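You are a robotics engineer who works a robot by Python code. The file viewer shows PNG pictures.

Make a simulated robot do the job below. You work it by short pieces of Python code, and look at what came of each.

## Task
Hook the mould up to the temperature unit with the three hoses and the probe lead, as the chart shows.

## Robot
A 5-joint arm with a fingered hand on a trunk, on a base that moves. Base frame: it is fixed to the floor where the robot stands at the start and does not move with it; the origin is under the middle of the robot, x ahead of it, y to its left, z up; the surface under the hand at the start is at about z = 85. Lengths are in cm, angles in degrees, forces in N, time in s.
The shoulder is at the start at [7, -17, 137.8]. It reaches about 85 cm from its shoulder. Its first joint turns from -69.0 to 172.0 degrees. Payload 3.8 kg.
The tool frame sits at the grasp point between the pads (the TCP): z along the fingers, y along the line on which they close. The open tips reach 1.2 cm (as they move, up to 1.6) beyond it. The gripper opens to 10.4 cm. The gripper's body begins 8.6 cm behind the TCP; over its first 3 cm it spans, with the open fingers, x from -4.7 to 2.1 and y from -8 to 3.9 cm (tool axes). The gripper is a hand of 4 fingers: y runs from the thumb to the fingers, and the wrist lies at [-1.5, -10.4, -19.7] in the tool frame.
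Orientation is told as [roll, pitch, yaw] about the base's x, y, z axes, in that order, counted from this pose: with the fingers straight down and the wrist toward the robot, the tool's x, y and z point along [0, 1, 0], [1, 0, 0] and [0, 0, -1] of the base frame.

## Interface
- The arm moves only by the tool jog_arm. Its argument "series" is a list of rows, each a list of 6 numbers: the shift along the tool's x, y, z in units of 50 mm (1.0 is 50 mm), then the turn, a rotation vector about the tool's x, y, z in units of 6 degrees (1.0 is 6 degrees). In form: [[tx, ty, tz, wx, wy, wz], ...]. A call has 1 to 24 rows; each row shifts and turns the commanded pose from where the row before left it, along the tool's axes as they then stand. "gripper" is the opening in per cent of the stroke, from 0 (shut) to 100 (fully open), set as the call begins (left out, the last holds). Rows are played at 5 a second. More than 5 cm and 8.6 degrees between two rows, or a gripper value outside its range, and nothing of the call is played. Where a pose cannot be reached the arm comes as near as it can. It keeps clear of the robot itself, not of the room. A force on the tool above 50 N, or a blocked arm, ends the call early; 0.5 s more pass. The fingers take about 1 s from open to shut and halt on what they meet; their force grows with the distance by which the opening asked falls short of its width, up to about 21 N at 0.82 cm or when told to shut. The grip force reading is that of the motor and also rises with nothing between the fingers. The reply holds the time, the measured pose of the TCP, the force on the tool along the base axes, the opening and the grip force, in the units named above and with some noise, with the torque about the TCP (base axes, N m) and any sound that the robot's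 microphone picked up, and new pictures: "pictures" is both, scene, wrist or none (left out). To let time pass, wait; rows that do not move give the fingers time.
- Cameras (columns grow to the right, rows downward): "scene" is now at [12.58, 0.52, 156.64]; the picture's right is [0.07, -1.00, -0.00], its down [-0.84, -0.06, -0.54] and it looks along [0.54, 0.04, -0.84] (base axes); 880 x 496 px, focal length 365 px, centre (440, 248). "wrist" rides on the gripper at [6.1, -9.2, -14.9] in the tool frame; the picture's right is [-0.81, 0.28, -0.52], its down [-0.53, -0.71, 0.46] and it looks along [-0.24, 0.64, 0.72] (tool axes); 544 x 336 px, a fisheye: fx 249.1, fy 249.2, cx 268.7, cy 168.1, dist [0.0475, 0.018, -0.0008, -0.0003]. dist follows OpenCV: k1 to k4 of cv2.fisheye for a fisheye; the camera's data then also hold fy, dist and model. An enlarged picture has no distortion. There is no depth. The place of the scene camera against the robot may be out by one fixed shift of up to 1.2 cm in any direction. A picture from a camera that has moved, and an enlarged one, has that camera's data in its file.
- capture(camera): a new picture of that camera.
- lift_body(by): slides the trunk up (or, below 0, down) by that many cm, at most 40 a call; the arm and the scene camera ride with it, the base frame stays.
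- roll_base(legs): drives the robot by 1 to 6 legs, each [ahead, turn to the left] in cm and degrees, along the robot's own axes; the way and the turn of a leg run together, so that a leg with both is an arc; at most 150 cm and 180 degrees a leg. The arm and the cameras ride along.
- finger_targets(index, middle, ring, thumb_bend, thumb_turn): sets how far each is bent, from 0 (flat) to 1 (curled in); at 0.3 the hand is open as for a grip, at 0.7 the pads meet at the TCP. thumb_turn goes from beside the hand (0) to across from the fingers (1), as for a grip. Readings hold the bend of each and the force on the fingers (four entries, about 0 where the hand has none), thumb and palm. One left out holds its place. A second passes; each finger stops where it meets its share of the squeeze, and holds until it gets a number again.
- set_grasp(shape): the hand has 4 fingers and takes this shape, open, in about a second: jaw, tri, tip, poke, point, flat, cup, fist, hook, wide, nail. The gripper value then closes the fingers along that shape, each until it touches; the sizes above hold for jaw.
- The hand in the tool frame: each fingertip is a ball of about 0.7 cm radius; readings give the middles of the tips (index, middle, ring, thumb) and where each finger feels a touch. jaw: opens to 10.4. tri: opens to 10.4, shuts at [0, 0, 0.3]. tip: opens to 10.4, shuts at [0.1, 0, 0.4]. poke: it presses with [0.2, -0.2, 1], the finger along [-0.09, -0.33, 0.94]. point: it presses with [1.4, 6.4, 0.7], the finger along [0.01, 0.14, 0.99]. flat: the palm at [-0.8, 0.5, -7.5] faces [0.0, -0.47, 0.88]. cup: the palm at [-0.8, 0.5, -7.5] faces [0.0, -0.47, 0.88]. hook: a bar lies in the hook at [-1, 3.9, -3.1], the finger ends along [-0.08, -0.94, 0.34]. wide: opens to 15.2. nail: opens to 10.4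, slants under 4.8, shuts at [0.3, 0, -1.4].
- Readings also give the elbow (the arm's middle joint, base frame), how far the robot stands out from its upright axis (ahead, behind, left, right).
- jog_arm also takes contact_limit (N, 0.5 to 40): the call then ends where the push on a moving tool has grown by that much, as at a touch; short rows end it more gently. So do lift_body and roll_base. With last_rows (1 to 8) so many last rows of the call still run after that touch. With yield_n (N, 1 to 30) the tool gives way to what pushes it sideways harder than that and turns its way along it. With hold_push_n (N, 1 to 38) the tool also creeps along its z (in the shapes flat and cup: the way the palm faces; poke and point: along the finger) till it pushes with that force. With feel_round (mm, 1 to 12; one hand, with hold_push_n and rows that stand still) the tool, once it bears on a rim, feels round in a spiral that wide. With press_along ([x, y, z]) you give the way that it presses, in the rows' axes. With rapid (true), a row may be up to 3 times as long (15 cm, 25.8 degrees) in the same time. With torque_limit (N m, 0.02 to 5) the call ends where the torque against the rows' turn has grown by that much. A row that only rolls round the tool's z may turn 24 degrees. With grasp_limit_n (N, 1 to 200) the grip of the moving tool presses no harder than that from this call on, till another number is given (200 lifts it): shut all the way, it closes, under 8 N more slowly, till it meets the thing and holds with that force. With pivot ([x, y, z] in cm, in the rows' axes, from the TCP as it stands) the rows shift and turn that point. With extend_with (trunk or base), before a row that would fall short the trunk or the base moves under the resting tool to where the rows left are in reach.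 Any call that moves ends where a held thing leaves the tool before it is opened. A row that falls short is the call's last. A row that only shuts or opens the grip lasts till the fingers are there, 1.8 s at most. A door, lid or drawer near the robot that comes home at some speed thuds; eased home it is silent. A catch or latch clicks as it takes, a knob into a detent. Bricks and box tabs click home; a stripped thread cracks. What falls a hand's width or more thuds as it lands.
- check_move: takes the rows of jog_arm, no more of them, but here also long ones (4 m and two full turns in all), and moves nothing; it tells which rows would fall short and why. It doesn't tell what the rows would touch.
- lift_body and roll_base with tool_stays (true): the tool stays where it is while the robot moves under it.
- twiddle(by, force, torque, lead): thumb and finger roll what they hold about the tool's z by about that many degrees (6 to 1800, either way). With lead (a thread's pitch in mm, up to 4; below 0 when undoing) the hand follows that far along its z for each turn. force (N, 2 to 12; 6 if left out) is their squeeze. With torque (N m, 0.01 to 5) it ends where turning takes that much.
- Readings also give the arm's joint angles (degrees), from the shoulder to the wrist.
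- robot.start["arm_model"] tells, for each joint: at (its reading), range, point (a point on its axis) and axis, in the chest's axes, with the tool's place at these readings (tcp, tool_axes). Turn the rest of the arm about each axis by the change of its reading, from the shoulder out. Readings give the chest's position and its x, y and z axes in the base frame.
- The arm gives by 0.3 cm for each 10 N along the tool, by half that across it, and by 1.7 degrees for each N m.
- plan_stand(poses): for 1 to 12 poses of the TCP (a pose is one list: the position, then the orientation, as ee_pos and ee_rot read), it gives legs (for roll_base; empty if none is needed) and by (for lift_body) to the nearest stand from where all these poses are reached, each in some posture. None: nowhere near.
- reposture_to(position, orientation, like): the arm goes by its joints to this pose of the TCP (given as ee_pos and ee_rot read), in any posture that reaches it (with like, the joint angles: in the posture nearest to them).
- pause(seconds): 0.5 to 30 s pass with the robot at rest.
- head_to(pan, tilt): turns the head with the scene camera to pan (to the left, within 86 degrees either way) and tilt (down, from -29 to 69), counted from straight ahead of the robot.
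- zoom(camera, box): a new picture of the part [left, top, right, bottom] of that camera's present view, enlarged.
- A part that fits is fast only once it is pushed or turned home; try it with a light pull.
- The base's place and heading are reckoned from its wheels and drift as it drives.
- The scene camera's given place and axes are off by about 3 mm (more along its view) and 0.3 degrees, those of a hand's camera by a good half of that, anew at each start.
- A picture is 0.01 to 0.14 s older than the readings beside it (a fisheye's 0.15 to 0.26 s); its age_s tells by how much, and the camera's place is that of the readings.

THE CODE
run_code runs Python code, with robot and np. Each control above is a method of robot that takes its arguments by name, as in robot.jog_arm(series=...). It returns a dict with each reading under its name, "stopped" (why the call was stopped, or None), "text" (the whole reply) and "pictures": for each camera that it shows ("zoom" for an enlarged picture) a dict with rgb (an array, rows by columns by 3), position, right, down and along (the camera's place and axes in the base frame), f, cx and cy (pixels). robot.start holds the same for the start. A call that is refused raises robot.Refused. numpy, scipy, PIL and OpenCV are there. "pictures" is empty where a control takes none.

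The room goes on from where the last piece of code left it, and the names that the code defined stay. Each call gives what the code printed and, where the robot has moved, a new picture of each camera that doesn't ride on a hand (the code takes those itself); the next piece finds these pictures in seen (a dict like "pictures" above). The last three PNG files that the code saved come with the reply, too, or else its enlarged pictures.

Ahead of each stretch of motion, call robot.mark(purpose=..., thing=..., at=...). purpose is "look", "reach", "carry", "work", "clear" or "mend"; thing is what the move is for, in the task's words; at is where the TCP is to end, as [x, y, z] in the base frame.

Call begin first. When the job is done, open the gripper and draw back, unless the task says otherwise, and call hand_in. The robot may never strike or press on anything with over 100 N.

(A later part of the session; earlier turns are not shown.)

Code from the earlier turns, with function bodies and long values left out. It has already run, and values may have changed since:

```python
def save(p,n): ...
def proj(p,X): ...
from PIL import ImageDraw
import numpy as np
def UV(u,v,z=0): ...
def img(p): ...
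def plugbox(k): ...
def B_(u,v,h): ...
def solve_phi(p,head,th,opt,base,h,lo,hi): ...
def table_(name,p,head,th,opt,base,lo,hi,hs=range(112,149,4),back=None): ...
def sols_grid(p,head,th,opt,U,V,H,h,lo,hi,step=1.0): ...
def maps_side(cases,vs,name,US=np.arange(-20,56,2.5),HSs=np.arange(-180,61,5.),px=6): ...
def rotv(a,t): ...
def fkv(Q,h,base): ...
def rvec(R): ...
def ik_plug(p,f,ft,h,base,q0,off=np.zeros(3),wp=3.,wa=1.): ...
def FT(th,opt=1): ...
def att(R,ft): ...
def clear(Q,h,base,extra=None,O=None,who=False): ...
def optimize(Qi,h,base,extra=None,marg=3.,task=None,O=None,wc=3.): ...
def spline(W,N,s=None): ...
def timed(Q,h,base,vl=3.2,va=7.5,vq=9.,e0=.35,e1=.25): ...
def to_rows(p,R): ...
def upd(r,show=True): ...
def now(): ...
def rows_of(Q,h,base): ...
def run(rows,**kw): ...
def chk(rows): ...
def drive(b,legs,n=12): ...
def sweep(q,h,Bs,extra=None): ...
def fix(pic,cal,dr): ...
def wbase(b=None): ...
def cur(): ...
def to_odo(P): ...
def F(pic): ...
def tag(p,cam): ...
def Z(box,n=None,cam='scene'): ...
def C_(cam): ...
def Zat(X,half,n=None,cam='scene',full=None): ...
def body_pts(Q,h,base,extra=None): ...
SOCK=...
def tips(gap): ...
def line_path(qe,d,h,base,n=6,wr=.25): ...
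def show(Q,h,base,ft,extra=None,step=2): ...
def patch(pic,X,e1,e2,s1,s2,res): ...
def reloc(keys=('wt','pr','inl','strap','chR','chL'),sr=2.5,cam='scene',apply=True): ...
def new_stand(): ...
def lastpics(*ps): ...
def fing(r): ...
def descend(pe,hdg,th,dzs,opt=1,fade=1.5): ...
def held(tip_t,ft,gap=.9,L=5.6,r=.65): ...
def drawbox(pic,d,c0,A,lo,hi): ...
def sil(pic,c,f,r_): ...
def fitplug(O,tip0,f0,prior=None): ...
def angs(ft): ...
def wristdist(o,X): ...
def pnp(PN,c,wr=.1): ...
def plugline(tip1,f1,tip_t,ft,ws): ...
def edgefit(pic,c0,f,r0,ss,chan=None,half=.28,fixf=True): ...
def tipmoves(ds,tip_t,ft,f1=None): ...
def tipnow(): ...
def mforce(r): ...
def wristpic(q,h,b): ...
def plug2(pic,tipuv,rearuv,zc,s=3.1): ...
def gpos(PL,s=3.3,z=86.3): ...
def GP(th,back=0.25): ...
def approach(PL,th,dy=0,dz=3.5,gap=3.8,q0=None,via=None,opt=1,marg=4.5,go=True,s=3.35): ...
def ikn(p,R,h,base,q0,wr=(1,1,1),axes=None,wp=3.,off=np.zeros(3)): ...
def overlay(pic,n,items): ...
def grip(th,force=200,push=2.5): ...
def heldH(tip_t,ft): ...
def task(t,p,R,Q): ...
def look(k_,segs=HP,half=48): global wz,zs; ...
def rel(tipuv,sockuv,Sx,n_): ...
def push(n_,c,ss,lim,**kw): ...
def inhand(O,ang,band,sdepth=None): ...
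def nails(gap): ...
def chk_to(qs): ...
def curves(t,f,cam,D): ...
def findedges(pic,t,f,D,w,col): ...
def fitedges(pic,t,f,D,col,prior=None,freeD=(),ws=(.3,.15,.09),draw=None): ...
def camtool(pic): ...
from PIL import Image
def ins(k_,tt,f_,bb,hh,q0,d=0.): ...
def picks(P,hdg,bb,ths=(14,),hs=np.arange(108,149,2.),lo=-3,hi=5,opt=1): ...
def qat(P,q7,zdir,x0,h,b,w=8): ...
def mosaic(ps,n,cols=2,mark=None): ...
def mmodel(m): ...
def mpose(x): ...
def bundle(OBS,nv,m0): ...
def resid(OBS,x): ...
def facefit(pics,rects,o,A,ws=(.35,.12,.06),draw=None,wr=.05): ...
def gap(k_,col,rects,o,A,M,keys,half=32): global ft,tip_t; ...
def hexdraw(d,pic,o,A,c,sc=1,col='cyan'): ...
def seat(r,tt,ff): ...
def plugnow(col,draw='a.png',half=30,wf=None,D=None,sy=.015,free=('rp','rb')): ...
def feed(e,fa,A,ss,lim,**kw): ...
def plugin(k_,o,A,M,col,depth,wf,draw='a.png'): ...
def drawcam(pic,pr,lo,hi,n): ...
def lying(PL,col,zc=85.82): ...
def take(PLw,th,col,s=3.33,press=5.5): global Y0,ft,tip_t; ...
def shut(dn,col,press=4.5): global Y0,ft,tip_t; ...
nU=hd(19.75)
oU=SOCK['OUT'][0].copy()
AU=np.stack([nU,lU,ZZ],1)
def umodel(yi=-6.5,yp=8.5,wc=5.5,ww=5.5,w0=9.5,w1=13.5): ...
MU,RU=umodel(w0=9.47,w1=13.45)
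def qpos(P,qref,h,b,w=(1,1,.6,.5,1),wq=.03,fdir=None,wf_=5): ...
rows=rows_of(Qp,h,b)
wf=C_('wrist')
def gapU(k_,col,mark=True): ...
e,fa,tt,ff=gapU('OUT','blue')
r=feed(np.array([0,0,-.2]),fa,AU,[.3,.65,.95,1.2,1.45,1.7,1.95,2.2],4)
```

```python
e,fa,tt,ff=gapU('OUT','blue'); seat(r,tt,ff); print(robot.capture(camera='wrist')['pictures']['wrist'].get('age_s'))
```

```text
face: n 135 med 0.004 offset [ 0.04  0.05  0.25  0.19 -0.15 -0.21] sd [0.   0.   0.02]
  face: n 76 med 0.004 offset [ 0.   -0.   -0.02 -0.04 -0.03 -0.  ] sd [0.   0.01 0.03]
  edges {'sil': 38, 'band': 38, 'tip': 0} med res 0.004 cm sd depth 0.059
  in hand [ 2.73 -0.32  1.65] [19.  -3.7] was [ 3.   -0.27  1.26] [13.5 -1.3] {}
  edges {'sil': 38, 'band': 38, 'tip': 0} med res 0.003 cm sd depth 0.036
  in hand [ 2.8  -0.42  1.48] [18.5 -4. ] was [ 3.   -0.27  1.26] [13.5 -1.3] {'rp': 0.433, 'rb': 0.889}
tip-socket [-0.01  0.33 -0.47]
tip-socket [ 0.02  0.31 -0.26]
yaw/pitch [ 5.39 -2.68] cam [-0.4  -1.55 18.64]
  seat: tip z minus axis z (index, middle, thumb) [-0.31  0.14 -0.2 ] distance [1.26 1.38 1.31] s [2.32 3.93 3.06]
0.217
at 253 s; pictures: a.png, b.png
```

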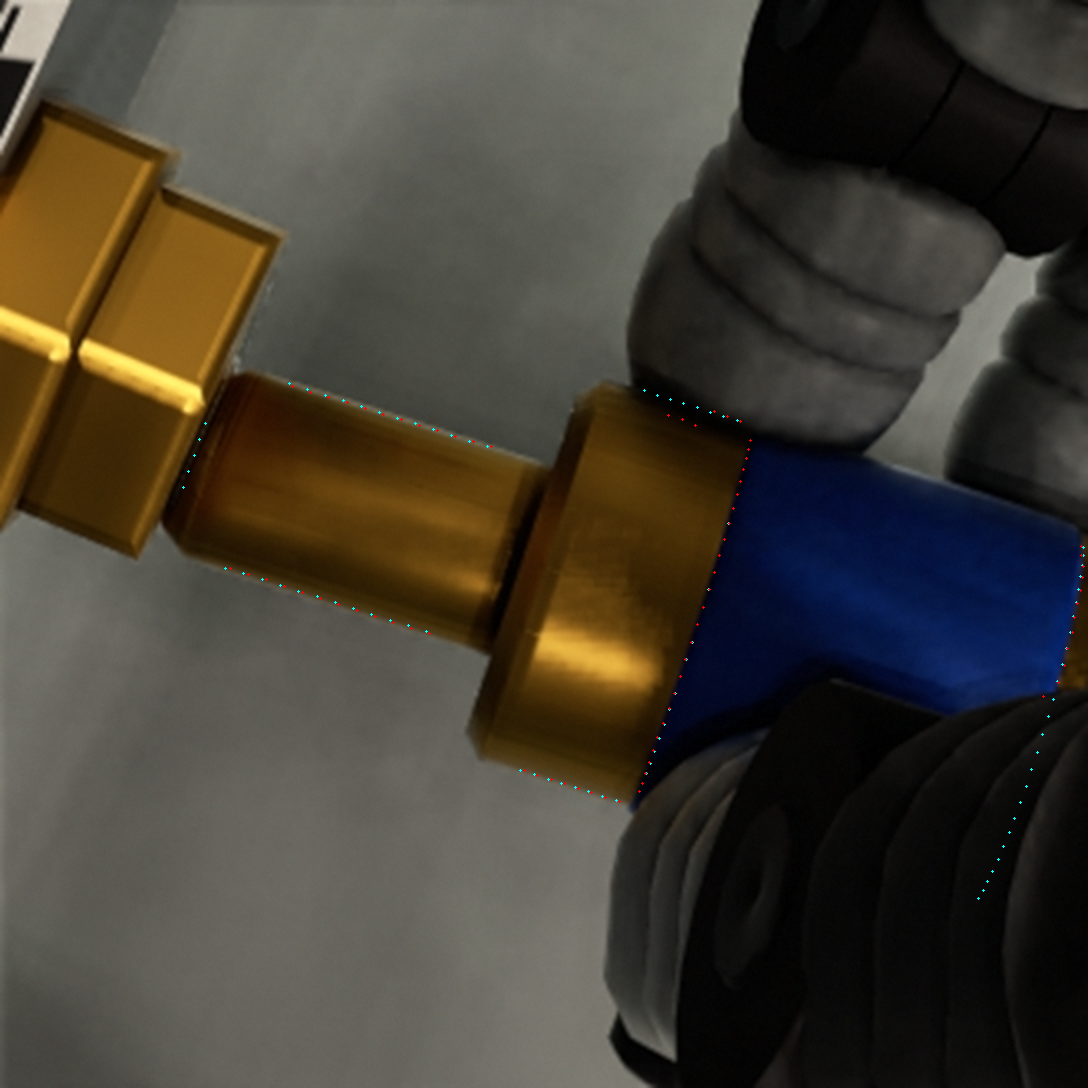

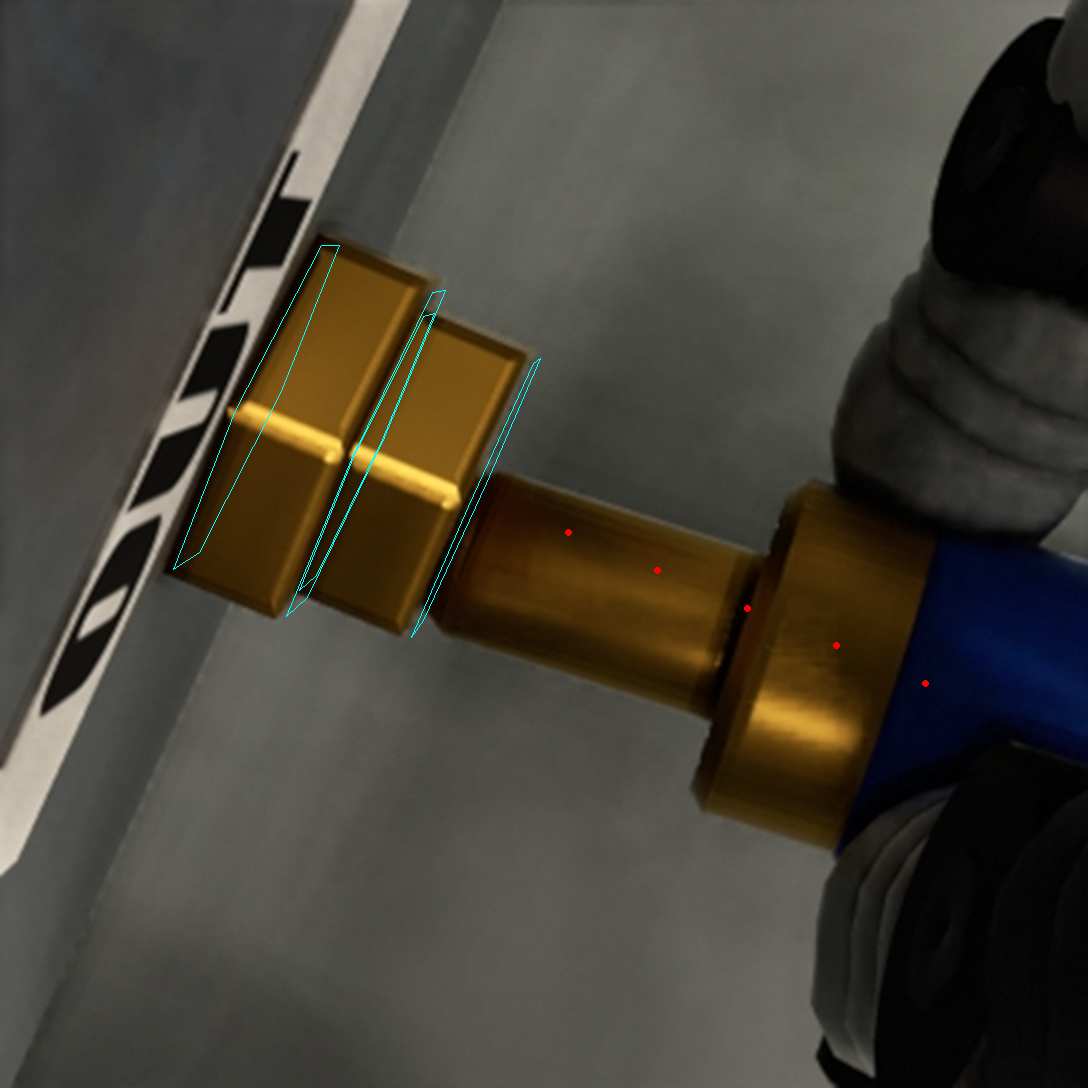

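```python
tip_t,ft=tt,ff; c=AU@[0,-.36,.42]
ds=[-.13*nU+.5*c,-.12*nU+c,.05*nU+c,.3*nU+c,.55*nU+.95*c,.8*nU+.8*c,1.05*nU+.6*c]
t0=tipnow(); r=run(tipmoves(ds,tip_t,ft),contact_limit=3.5); print('moved',AU.T@(tipnow()-t0),'F',AU.T@mforce(r)); fing(r)
wz=Zat(SOCK['OUT'][0]-1.2*nU,44,'b.png','wrist')
```

```text
t 255.2 stop stopped in row 6: the force on the tool changed by as much as was asked; the commanded pose now lies on the row's line, as far along as the tool got pos [54.71, 11.1, 91.8] rot [12.6, 32.6, -70.9] F [-1.6, 0.1, 0.4] gap 0.87 gf 21.1 q [ 32.2  12.   53.5 -81.4 136. ] base [  0.23 -29.09  63.78] h 144.48
    ['touch: [[0.96, 0.62, 0.58], [-0.97, 0.75, 0.32], -, [0.03, -1.13, 0.41]]', "joints allow a turn about the tool's z of: [0.0, 0.0]", "stopped in row 6: the force on the tool changed by as much as was asked; the commanded pose now lies on the row's line, as far along as the tool got"]
moved [ 0.28 -0.34  0.45] F [-1.47  0.63  0.4 ]
   tips [[1.0, 0.91, 0.47], [-0.93, 1.0, 0.38], [-2.55, -0.39, -6.54], [-0.04, -1.58, 0.31]] ff [10.9, 10.0, 0.1, 0.1, 20.4, 0.0] bend [0.68, 0.67, 1.0, 0.64, 1.0]
at 255 s; pictures: scene, b.png
```

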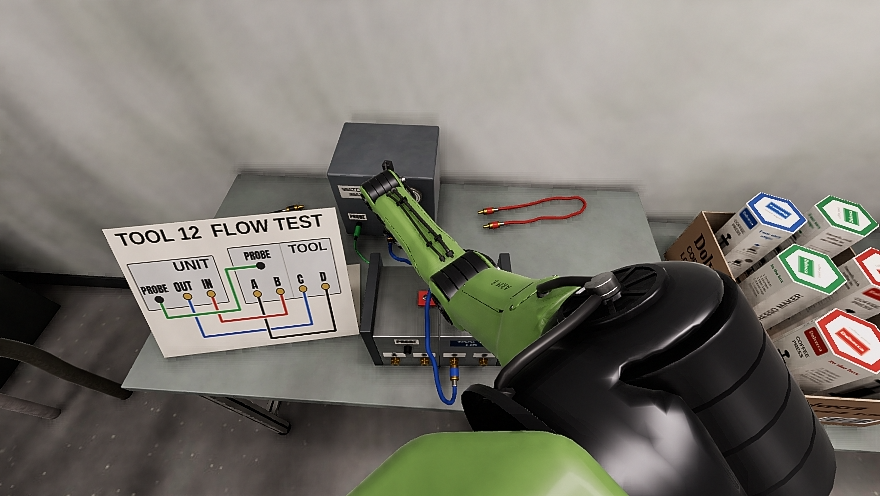

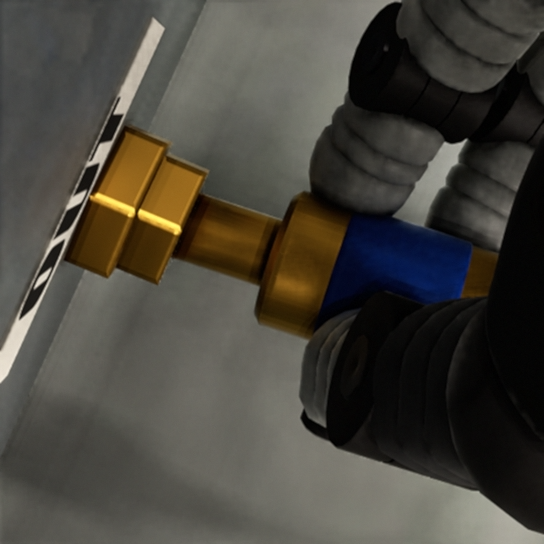

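```python
e,fa,tt,ff=gapU('OUT','blue'); seat(r,tt,ff)
```

```text
face: n 117 med 0.003 offset [ 0.13  0.04  0.24  0.04 -0.06 -0.18] sd [0.   0.   0.03]
  face: n 57 med 0.003 offset [ 0.    0.   -0.    0.03 -0.02 -0.  ] sd [0.01 0.01 0.04]
  edges {'sil': 39, 'band': 37, 'tip': 0} med res 0.005 cm sd depth 0.081
  in hand [ 2.78 -0.22  1.8 ] [21.7 -1. ] was [ 2.8  -0.42  1.48] [18.5 -4. ] {}
  edges {'sil': 36, 'band': 37, 'tip': 0} med res 0.002 cm sd depth 0.043
  in hand [ 2.84 -0.3   1.68] [20.8 -1.8] was [ 2.8  -0.42  1.48] [18.5 -4. ] {'rp': 0.434, 'rb': 0.872}
tip-socket [ 0.37  0.   -0.14]
tip-socket [ 0.4  -0.    0.01]
yaw/pitch [ 4.75 -5.83] cam [-0.13 -1.73 19.14]
  seat: tip z minus axis z (index, middle, thumb) [-0.43  0.13 -0.25] distance [1.23 1.18 1.41] s [2.19 4.02 3.14]
at 255 s; pictures: a.png, b.png
```

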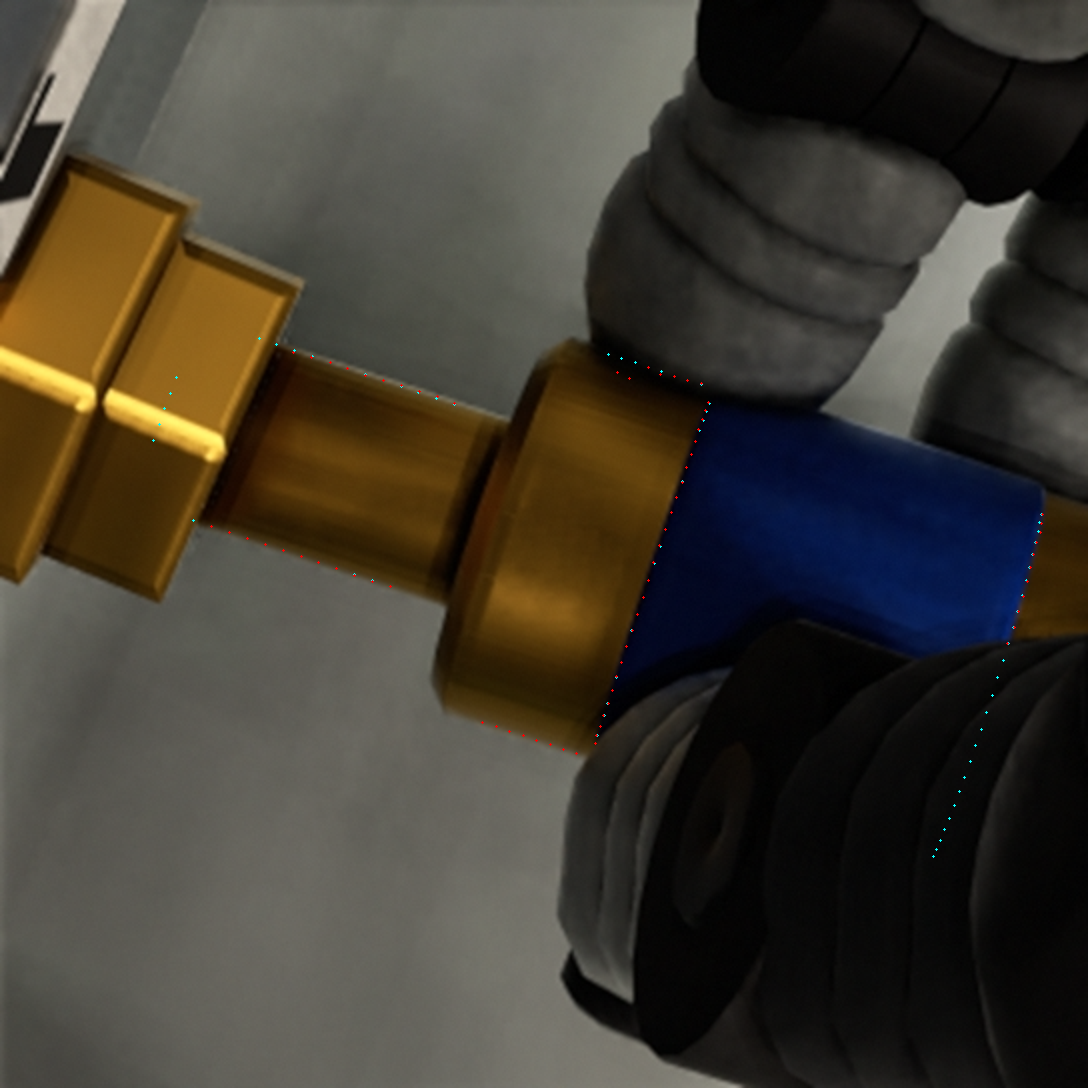

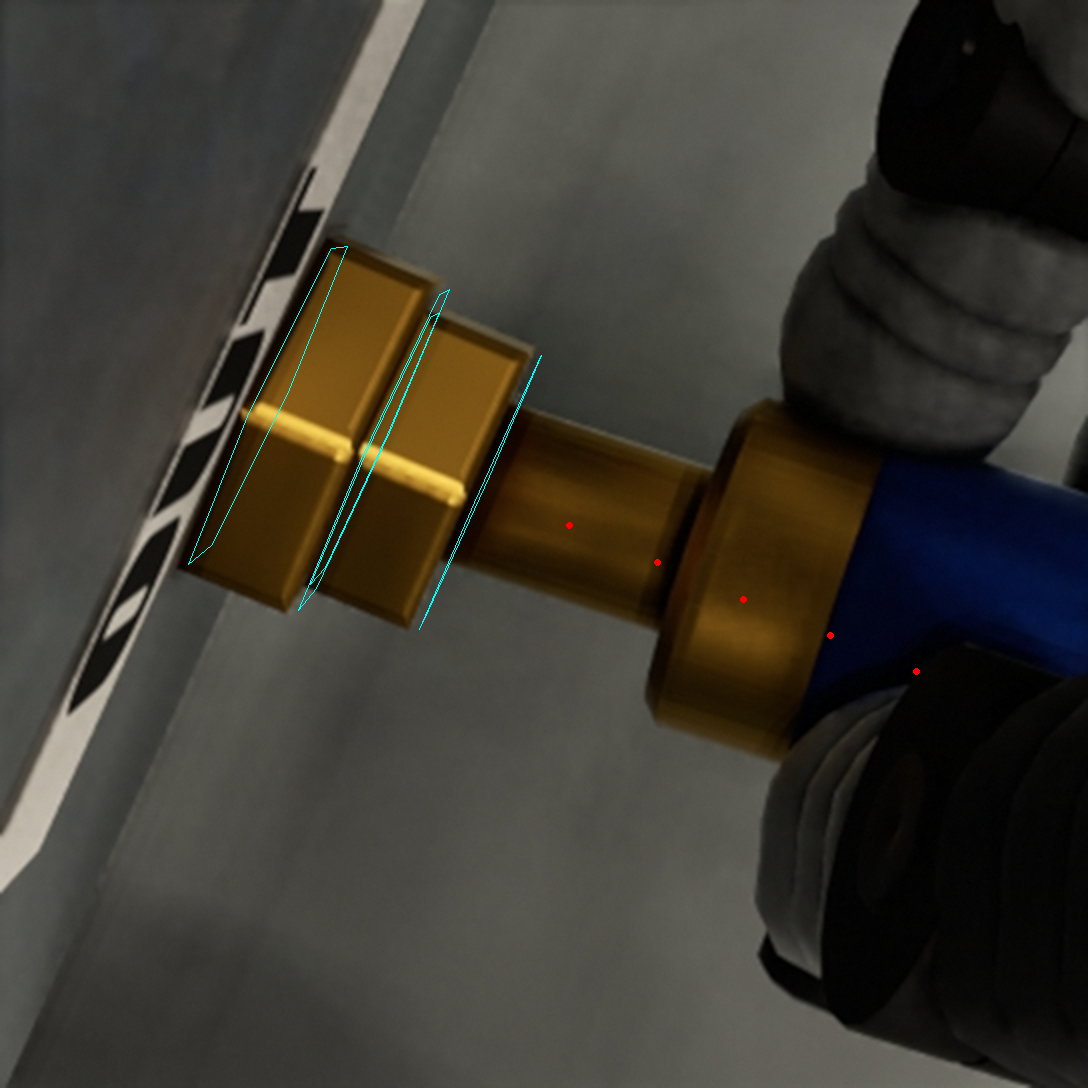

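```python
tip_t,ft=tt,ff; q,h,b=cur(); p,R,_=fkv(q,h,b); f0=R@ft; err=AU@(fa-[fa[0],0,0]); f1=f0-.55*err; f1/=np.linalg.norm(f1); c=3.05*.45*err
ds=[s*nU+c*min(1,(i+1)/4) for i,s in enumerate([.08,.18,.32,.5,.7,.9,1.1,1.3,1.5])]
t0=tipnow(); r=run(tipmoves(ds,tip_t,ft,f1),contact_limit=7.5); print('moved',AU.T@(tipnow()-t0),'F',AU.T@mforce(r)); fing(r)
wz=Zat(SOCK['OUT'][0]-1.2*nU,44,'b.png','wrist')
```

```text
t 257.3 stop stopped in row 8: the force on the tool changed by as much as was asked; the commanded pose now lies on the row's line, as far along as the tool got pos [55.16, 11.51, 91.56] rot [16.0, 35.4, -72.1] F [-2.5, -1.1, 0.9] gap 0.87 gf 21.0 q [ 30.8  12.   54.4 -77.8 140. ] base [  0.19 -29.13  63.78] h 144.48
    ['touch: [[0.75, 0.66, 0.57], [-0.84, 0.63, 0.37], -, [-0.04, -1.16, 0.4]]', "joints allow a turn about the tool's z of: [0.0, 0.0]", "stopped in row 8: the force on the tool changed by as much as was asked; the commanded pose now lies on the row's line, as far along as the tool got"]
moved [ 0.6  -0.01 -0.16] F [-2.72 -0.19  0.9 ]
   tips [[0.94, 0.91, 0.31], [-0.93, 1.0, 0.38], [-2.55, -0.39, -6.54], [-0.04, -1.58, 0.31]] ff [11.9, 9.2, 0.1, 0.0, 19.6, 0.0] bend [0.69, 0.67, 1.0, 0.64, 1.0]
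at 257 s; pictures: scene, b.png
```

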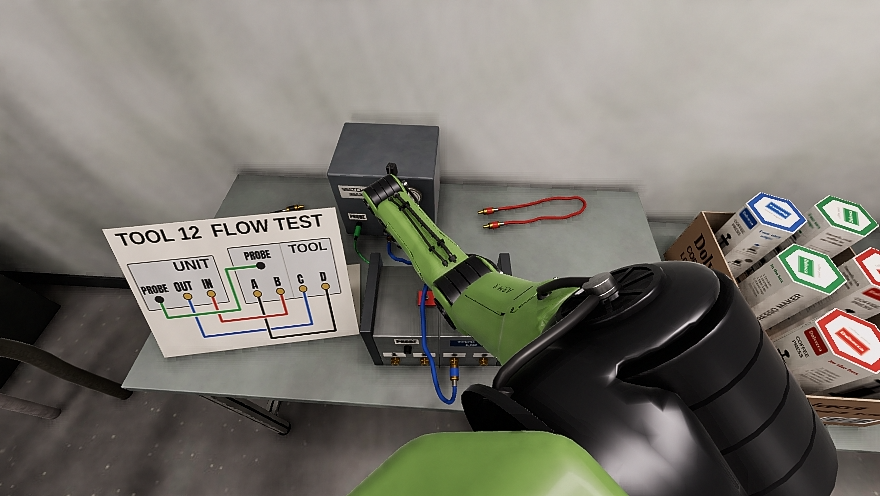

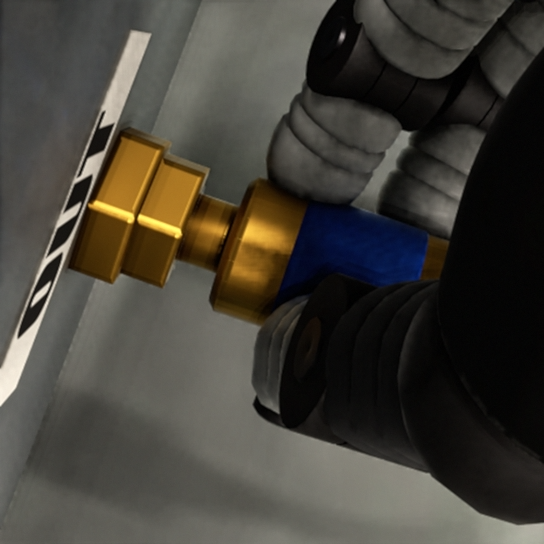

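```python
tip_t,ft=np.array([2.85,-.27,1.55]),FT(19); e,fa,tt,ff=gapU('OUT','blue'); seat(r,tt,ff)
```

```text
face: n 124 med 0.003 offset [ 0.02 -0.03  0.29  0.1  -0.05 -0.13] sd [0.   0.   0.02]
  face: n 69 med 0.003 offset [ 0.   -0.   -0.01 -0.05 -0.07 -0.  ] sd [0.   0.01 0.03]
  edges {'sil': 14, 'band': 35, 'tip': 0} med res 0.003 cm sd depth 0.088
  in hand [ 2.87 -0.37  1.45] [18.2 -2.3] was [ 2.85 -0.27  1.55] [19.  0.] {}
  edges {'sil': 24, 'band': 35, 'tip': 0} med res 0.005 cm sd depth 0.062
  in hand [ 2.72 -0.21  1.75] [20.4 -0.3] was [ 2.85 -0.27  1.55] [19.  0.] {'rp': 0.439, 'rb': 0.873}
tip-socket [ 1.07 -0.07  0.16]
tip-socket [ 1.01 -0.01 -0.21]
yaw/pitch [ 0.4  -3.32] cam [-0.5  -2.5  18.91]
  seat: tip z minus axis z (index, middle, thumb) [-0.68 -0.01 -0.37] distance [1.33 1.19 1.44] s [2.17 3.9  3.08]
at 257 s; pictures: a.png, b.png
```

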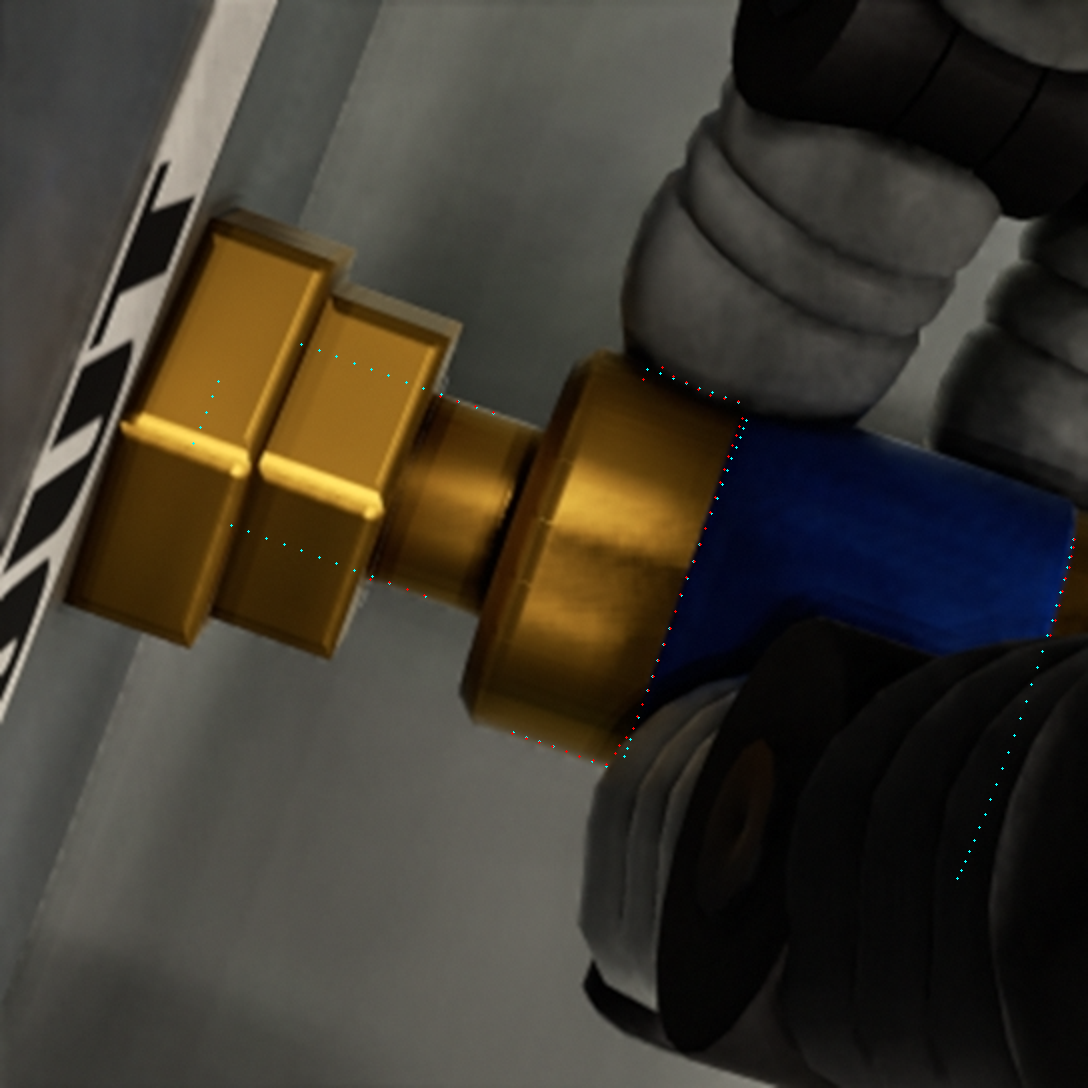

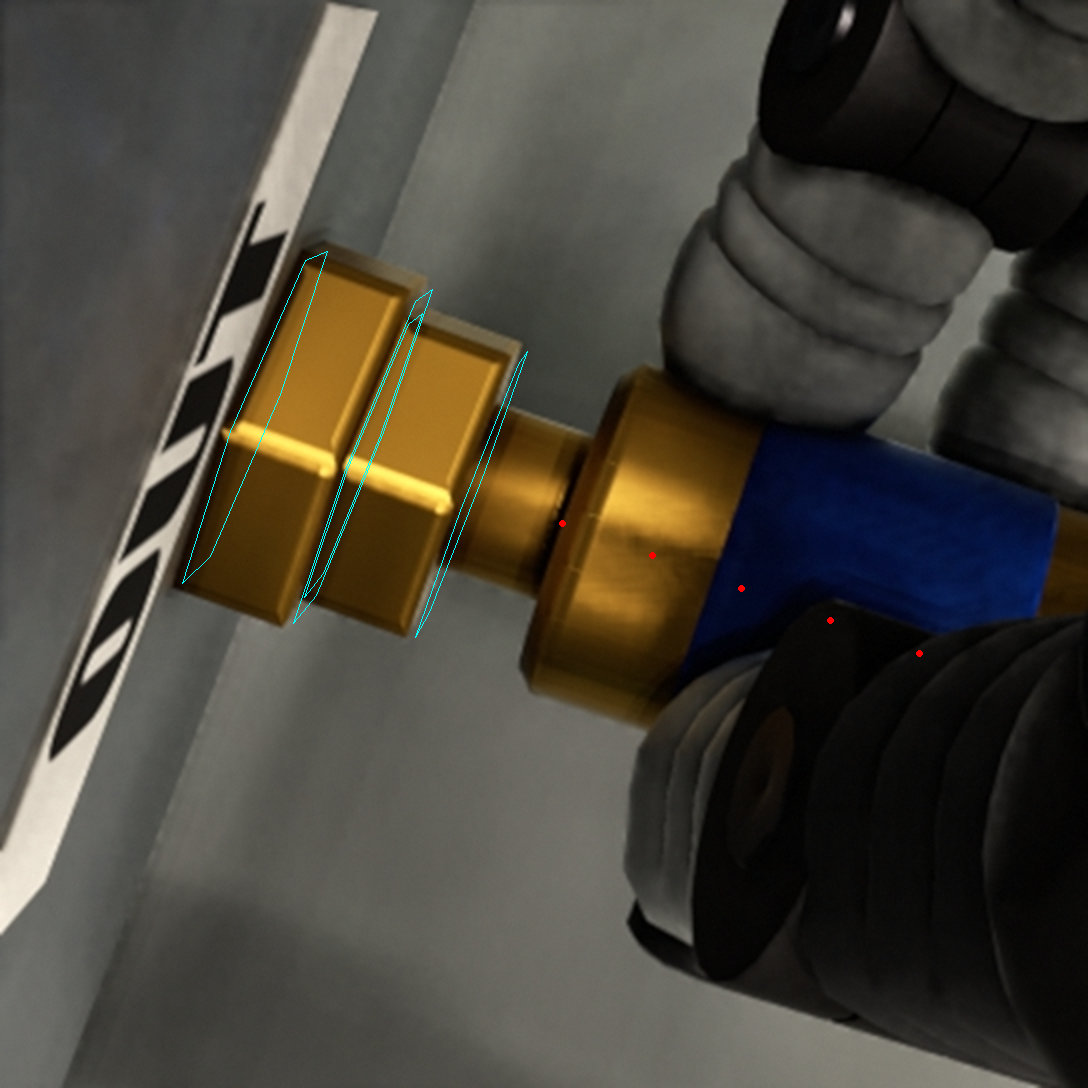

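```python
PIN=np.array([.62,.42,.33])
def toferrule(Sx,A,depth,th,go=True):
    """open, slide back, and stand with the two-finger pinch point on the socket's axis behind the shoulder"""
    global tip_t,ft
    q,h,b=cur(); p,R,_=fkv(q,h,b); n_=A[:,0]; dc=camtool(C_('wrist'))[0]-p; f0=R.T@n_; P0=p+R@PIN; P1=Sx-dc+(depth-5.16)*n_; f1=FT(th); Q=[q]
    for w in (.08,.3,.55,.8,.95,1):
        f=f0+(f1-f0)*w; f/=np.linalg.norm(f); d=P1-P0; da=(d@n_)*n_
        Q.append(ik_plug(P0+da*w+(d-da)*w**2,n_,f,h,b,Q[-1],off=PIN))
    Q=np.array(Q); print(A.T@(P1-P0),Q[-1],att(fkv(Q[-1],h,b)[1],f1),clear(Q,h,b,tips(2.6),who=True))
    if go:
        r=run([[0]*6]*3+rows_of(Q,h,b)+[[0]*6]*2,gripper=27); fing(r); tip_t,ft=PIN.copy(),f1; return r
wf=C_('wrist'); ps=[Zat(oU+AU@(MU[k]+[1.2,0,2.3]),38,None,'wrist',wf) for k in ('UP','OUT','IN')]+[Zat(oU+AU@[1.2,2.5,10.5],70,None,'wrist',wf)]
o2,A_=facefit(ps,RU,oU,AU,ws=(.5,.25,.12,.06))
r=toferrule(o2+A_@MU['OUT'],AU,1.03,12)
wf=C_('wrist'); save(wf,'w.png'); tt,ff=plugin('OUT',o2,A_,MU,'blue',1.03,wf); print('ferrule in tool',tt-5.16*ff)
```

```text
face: n 124 med 0.003 offset [ 0.02 -0.03  0.29  0.1  -0.05 -0.13] sd [0.   0.   0.02]
[-2.69  0.87 -0.06] [ 29.5   10.53  57.88 -82.85 135.48] [19.7  0.  33.4] {'table': (3.9, (0, 17)), 'mould': (5.8, (6, 3)), 'plateL': (3.4, (6, 2)), 'unit': (1.5, (0, 5)), 'gauge': (2.3, (0, 9)), 'chart': (3.7, (6, 0)), 'pUP': (5.3, (6, 18)), 'sOUT': (1.3, (0, 16)), 'sIN': (1.4, (0, 11))}
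t 260.5 stop None pos [52.54, 11.58, 91.39] rot [12.2, 33.7, -69.2] F [-0.3, -0.7, 0.1] gap 2.53 gf 0.0 q [ 29.5  10.5  57.9 -82.5 135.3] base [  0.29 -29.06  63.78] h 144.48
    ['mean force: [0.05, -0.09, -0.12]', "joints allow a turn about the tool's z of: [0.0, 0.0]"]
   tips [[0.93, 2.14, 0.47], [-0.9, 2.12, 0.44], [-2.58, -0.73, -5.46], [-0.03, -2.11, 0.36]] ff [0.0, 0.1, 0.1, 0.0, 0.0, 0.0] bend [0.59, 0.59, 0.95, 0.6, 1.0]
  edges {'sil': 24, 'band': 52, 'tip': 0} med res 0.005 cm sd depth 0.036
  tip in tool [5.57 0.57 1.4 ] [14.5  0.6] tip-socket [ 1.07  0.22 -0.27] dir [ 1.    0.02 -0.04]
ferrule in tool [0.58 0.52 0.11]
at 261 s; pictures: scene, w.png, a.png
```

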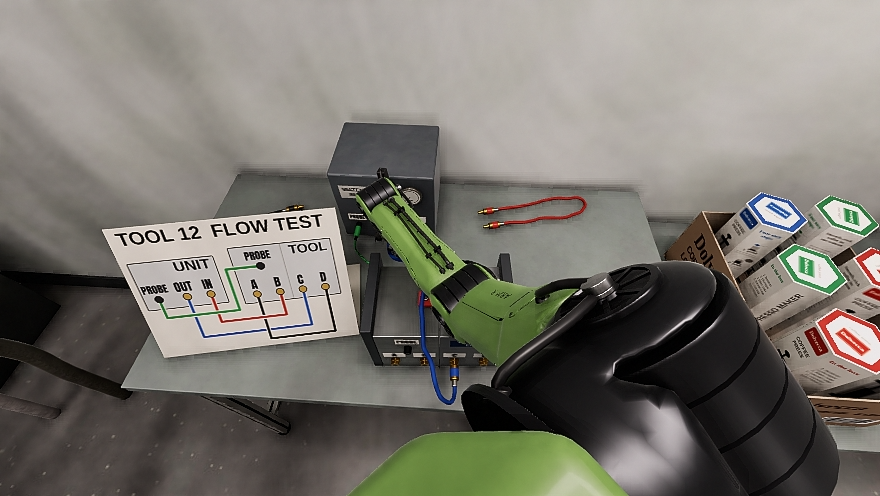

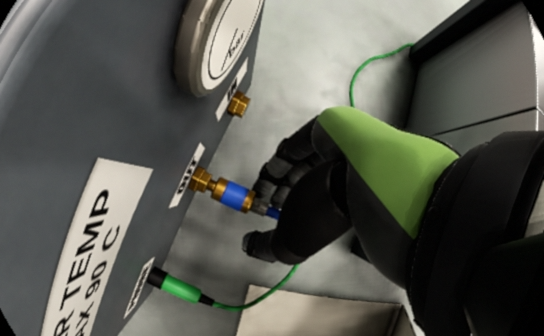

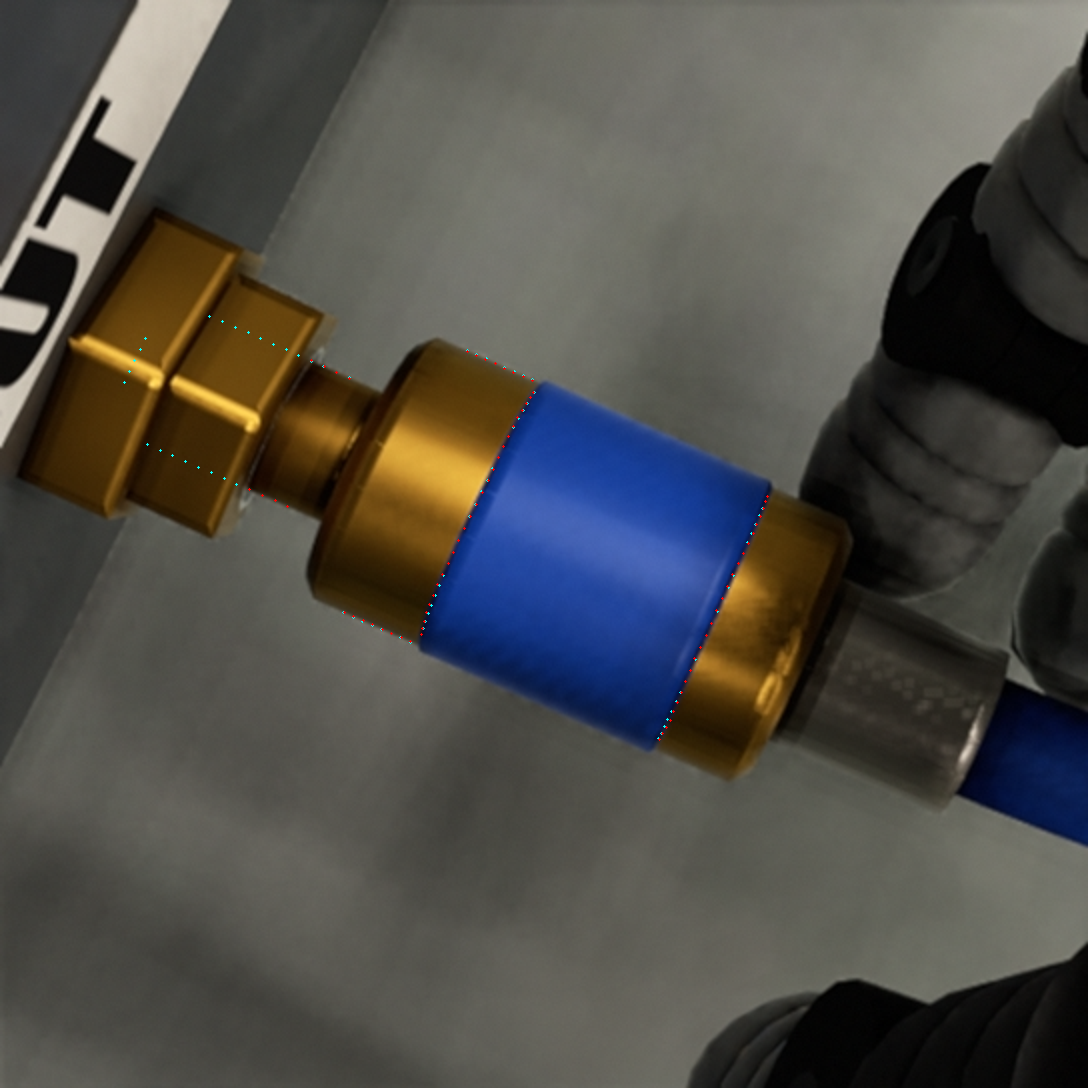

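```python
q,h,b=cur(); p,R,_=fkv(q,h,b); d=R@np.array([-.12,0,-.12])
r=run(tipmoves([d],tip_t,ft))
r=upd(robot.finger_targets(index=.78,middle=.52,thumb_bend=.78,thumb_turn=1.0)); fing(r); print(AU.T@np.array(r['force']))
wf=C_('wrist'); wz=Zat(SOCK['OUT'][0]-3*nU,56,'b.png','wrist',wf)
```

```text
t 261.1 stop None pos [52.44, 11.25, 91.39] rot [12.3, 33.6, -69.2] F [0.0, -0.6, 0.2] gap 2.53 gf 0.2 q [ 29.   10.6  59.  -83.1 135.4] base [  0.29 -29.07  63.78] h 144.48
    ["joints allow a turn about the tool's z of: [0.0, 0.0]"]
t 262.2 stop None pos [52.38, 11.41, 91.55] rot [12.3, 33.6, -69.2] F [-1.6, 2.0, -0.9] gap 0.59 gf 10.7 q [ 29.1  10.5  58.8 -83.  135.4] base [  0.26 -28.91  63.79] h 144.53
    ['mean force: [-0.65, 0.46, -0.01]', 'touch: [[0.65, 1.19, 0.25], -, -, [0.21, 0.25, 0.01]]']
   tips [[0.7, 1.54, 0.34], [-1.14, 2.98, 0.46], [-2.58, -0.73, -5.46], [0.13, -0.31, 0.08]] ff [9.3, 0.0, 0.1, 0.0, 11.4, 0.0] bend [0.62, 0.52, 0.95, 0.73, 1.0]
[-0.83  2.42 -0.9 ]
at 262 s; pictures: scene, b.png
```

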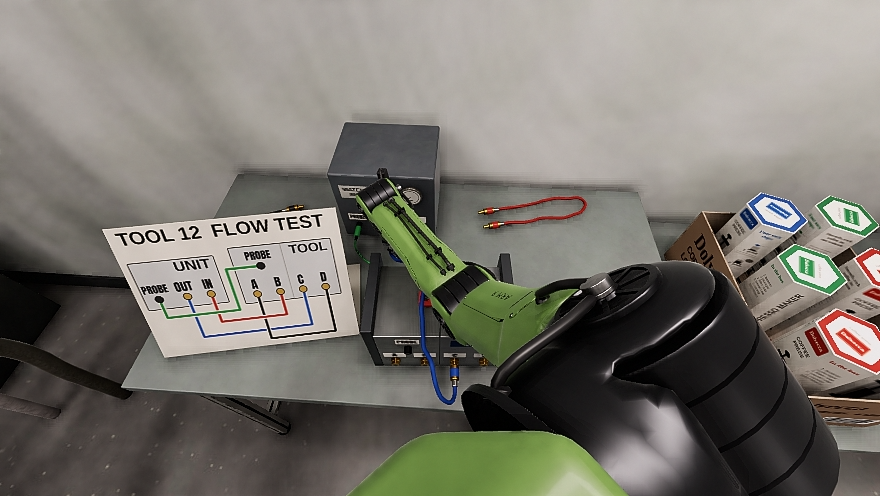

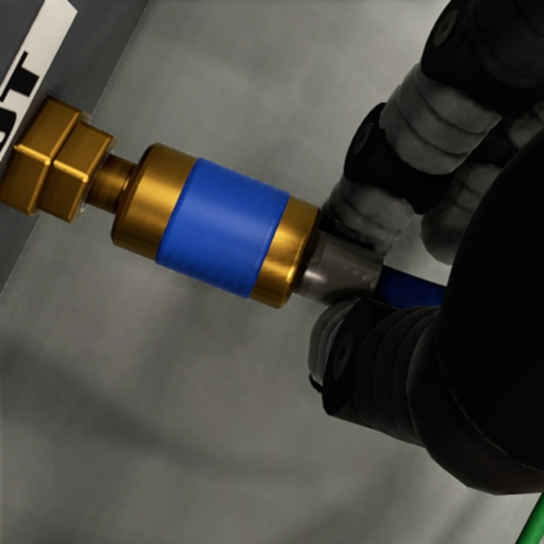

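```python
tip_t=np.array([.5,.6,.25]); q,h,b=cur(); p,R,_=fkv(q,h,b)
r=push(nU,-.33*R[:,1],[.15,.4,.7,1.0,1.3,1.6,1.9,2.2,2.45,2.7,2.95,3.2],27); fing(r)
wf=C_('wrist'); wz=Zat(SOCK['OUT'][0]-2.5*nU,56,'b.png','wrist',wf)
```

```text
t 264.9 stop stopped in row 11: the force on the tool changed by as much as was asked; the commanded pose now lies on the row's line, as far along as the tool got pos [52.69, 11.91, 91.04] rot [10.1, 32.7, -70.6] F [-9.7, -0.1, 1.9] gap 0.04 gf 13.8 q [ 33.2  10.4  50.8 -81.3 134.6] base [  0.05 -29.    63.76] h 144.59
    ['touch: [[0.77, 1.38, 0.28], -, -, [0.64, 0.29, 0.01]]', "joints allow a turn about the tool's z of: [0.0, 0.0]", "stopped in row 11: the force on the tool changed by as much as was asked; the commanded pose now lies on the row's line, as far along as the tool got"]
moved 0.44 0.27 -0.65 F along/left/up -9.2 3.2 1.9 [13.3, 0.0, 0.0, 0.0, 13.9, 0.0]
   tips [[0.62, 1.41, 0.36], [-1.14, 2.98, 0.46], [-2.58, -0.73, -5.46], [0.39, -0.11, 0.08]] ff [13.3, 0.0, 0.0, 0.0, 13.9, 0.0] bend [0.65, 0.52, 0.95, 0.74, 1.0]
at 265 s; pictures: scene, b.png
```

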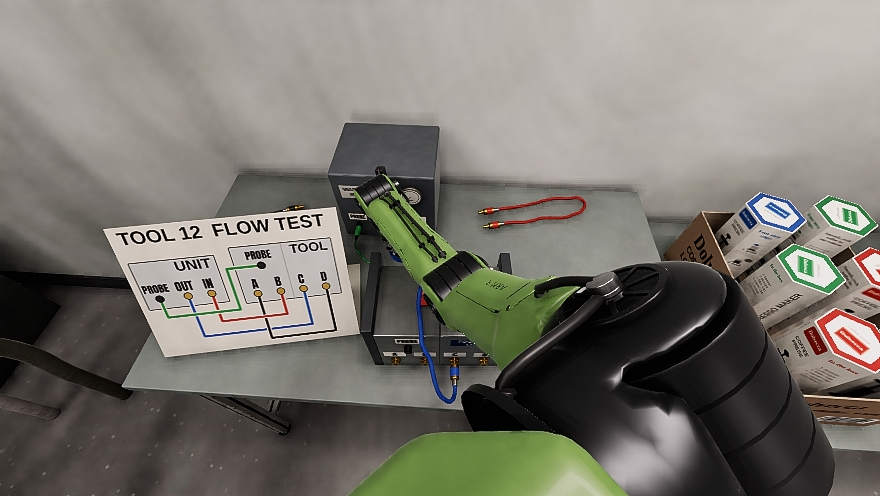

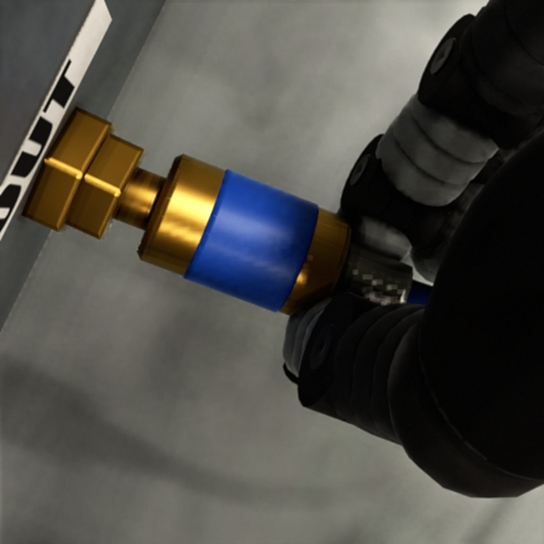

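```python
def inU(k_,col,depth=1.05):
    wf=C_('wrist'); ps=[Zat(oU+AU@(MU[k]+[1.2,0,2.3]),38,None,'wrist',wf) for k in ('UP','OUT','IN')]+[Zat(oU+AU@[1.2,2.5,10.5],70,None,'wrist',wf)]
    o2,A_=facefit(ps,RU,oU,AU,ws=(.5,.25,.12,.06)); tt,ff=plugin(k_,o2,A_,MU,col,depth,wf); p,R=camtool(wf)
    print('  shoulder in tool',tt-4.6*ff,'ferrule',tt-5.1*ff,'socket axis at ferrule',R.T@(o2+A_@(MU[k_]+[depth-5.1,0,0])-p)); return tt,ff
tt,ff=inU('OUT','blue')
```

```text
face: n 158 med 0.003 offset [ 0.14  0.04  0.1   0.11 -0.2  -0.05] sd [0.   0.   0.01]
  edges {'sil': 21, 'band': 52, 'tip': 0} med res 0.004 cm sd depth 0.050
  tip in tool [5.43 0.49 0.7 ] [10.3 -5.9] tip-socket [ 1.09  0.04 -0.12] dir [1.   0.07 0.05]
  shoulder in tool [ 0.92  0.96 -0.12] ferrule [ 0.43  1.01 -0.2 ] socket axis at ferrule [ 0.4   0.54 -0.36]
at 265 s; pictures: a.png
```

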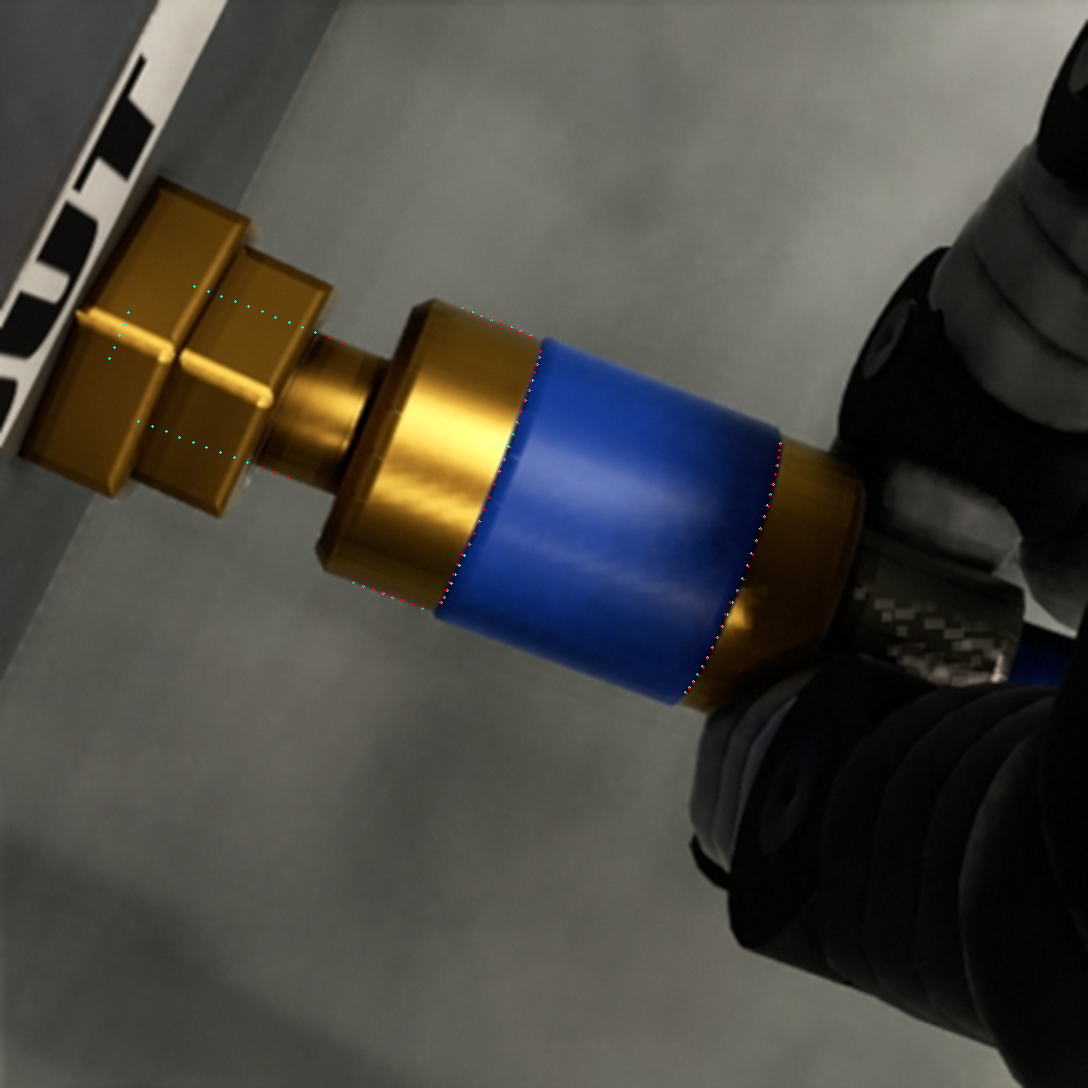

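```python
t0=tipnow(); r=run(tipmoves([-.5*nU,-1.0*nU],tip_t,ft)+[[0]*6]*2); print('moved',AU.T@(tipnow()-t0),'F',AU.T@mforce(r)); fing(r)
r=upd(robot.finger_targets(index=.62,thumb_bend=.62)); fing(r); print('moved',AU.T@(tipnow()-t0))
tt,ff=inU('OUT','blue')
```

```text
t 265.9 stop None pos [52.61, 11.99, 91.11] rot [10.6, 33.0, -70.4] F [2.9, 5.9, 0.6] gap 0.0 gf 10.9 q [ 31.8  10.3  53.7 -82.2 135. ] base [  0.46 -28.84  63.76] h 144.63
    ['mean force: [2.62, 5.15, 0.3]', 'touch: [[0.84, 1.47, 0.23], -, -, [0.49, 0.42, -0.02]]', "joints allow a turn about the tool's z of: [0.0, 0.0]"]
moved [0.1  0.01 0.3 ] F [4.21 3.96 0.3 ]
   tips [[0.62, 1.41, 0.36], [-1.14, 2.98, 0.46], [-2.58, -0.73, -5.46], [0.41, 0.03, 0.08]] ff [10.5, 0.0, 0.0, 0.0, 12.1, 0.0] bend [0.65, 0.52, 0.95, 0.75, 1.0]
t 267.2 stop None pos [52.52, 11.71, 90.99] rot [10.3, 32.7, -70.6] F [0.6, -0.4, 0.1] gap 2.24 gf 0.1 q [ 31.4  10.3  54.2 -82.6 135.1] base [  0.2  -28.94  63.78] h 144.55
    ['mean force: [0.91, 1.38, 0.11]']
   tips [[0.6, 1.79, 0.44], [-1.14, 2.98, 0.46], [-2.58, -0.73, -5.46], [-0.01, -1.88, 0.29]] ff [0.1, 0.0, 0.0, 0.0, 0.1, 0.0] bend [0.62, 0.52, 0.95, 0.61, 1.0]
moved [-0.41 -0.15  0.11]
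  face: n 156 med 0.002 offset [ 0.13  0.26  0.22  0.08  0.01 -0.12] sd [0.   0.   0.01]
  edges {'sil': 23, 'band': 52, 'tip': 0} med res 0.005 cm sd depth 0.050
  tip in tool [5.82 0.3  0.89] [11.9 -2.8] tip-socket [ 1.06  0.02 -0.14] dir [1.   0.04 0.  ]
  shoulder in tool [ 1.33  0.53 -0.06] ferrule [ 0.84  0.56 -0.17] socket axis at ferrule [ 0.82  0.3  -0.18]
at 267 s; pictures: scene, a.png
```

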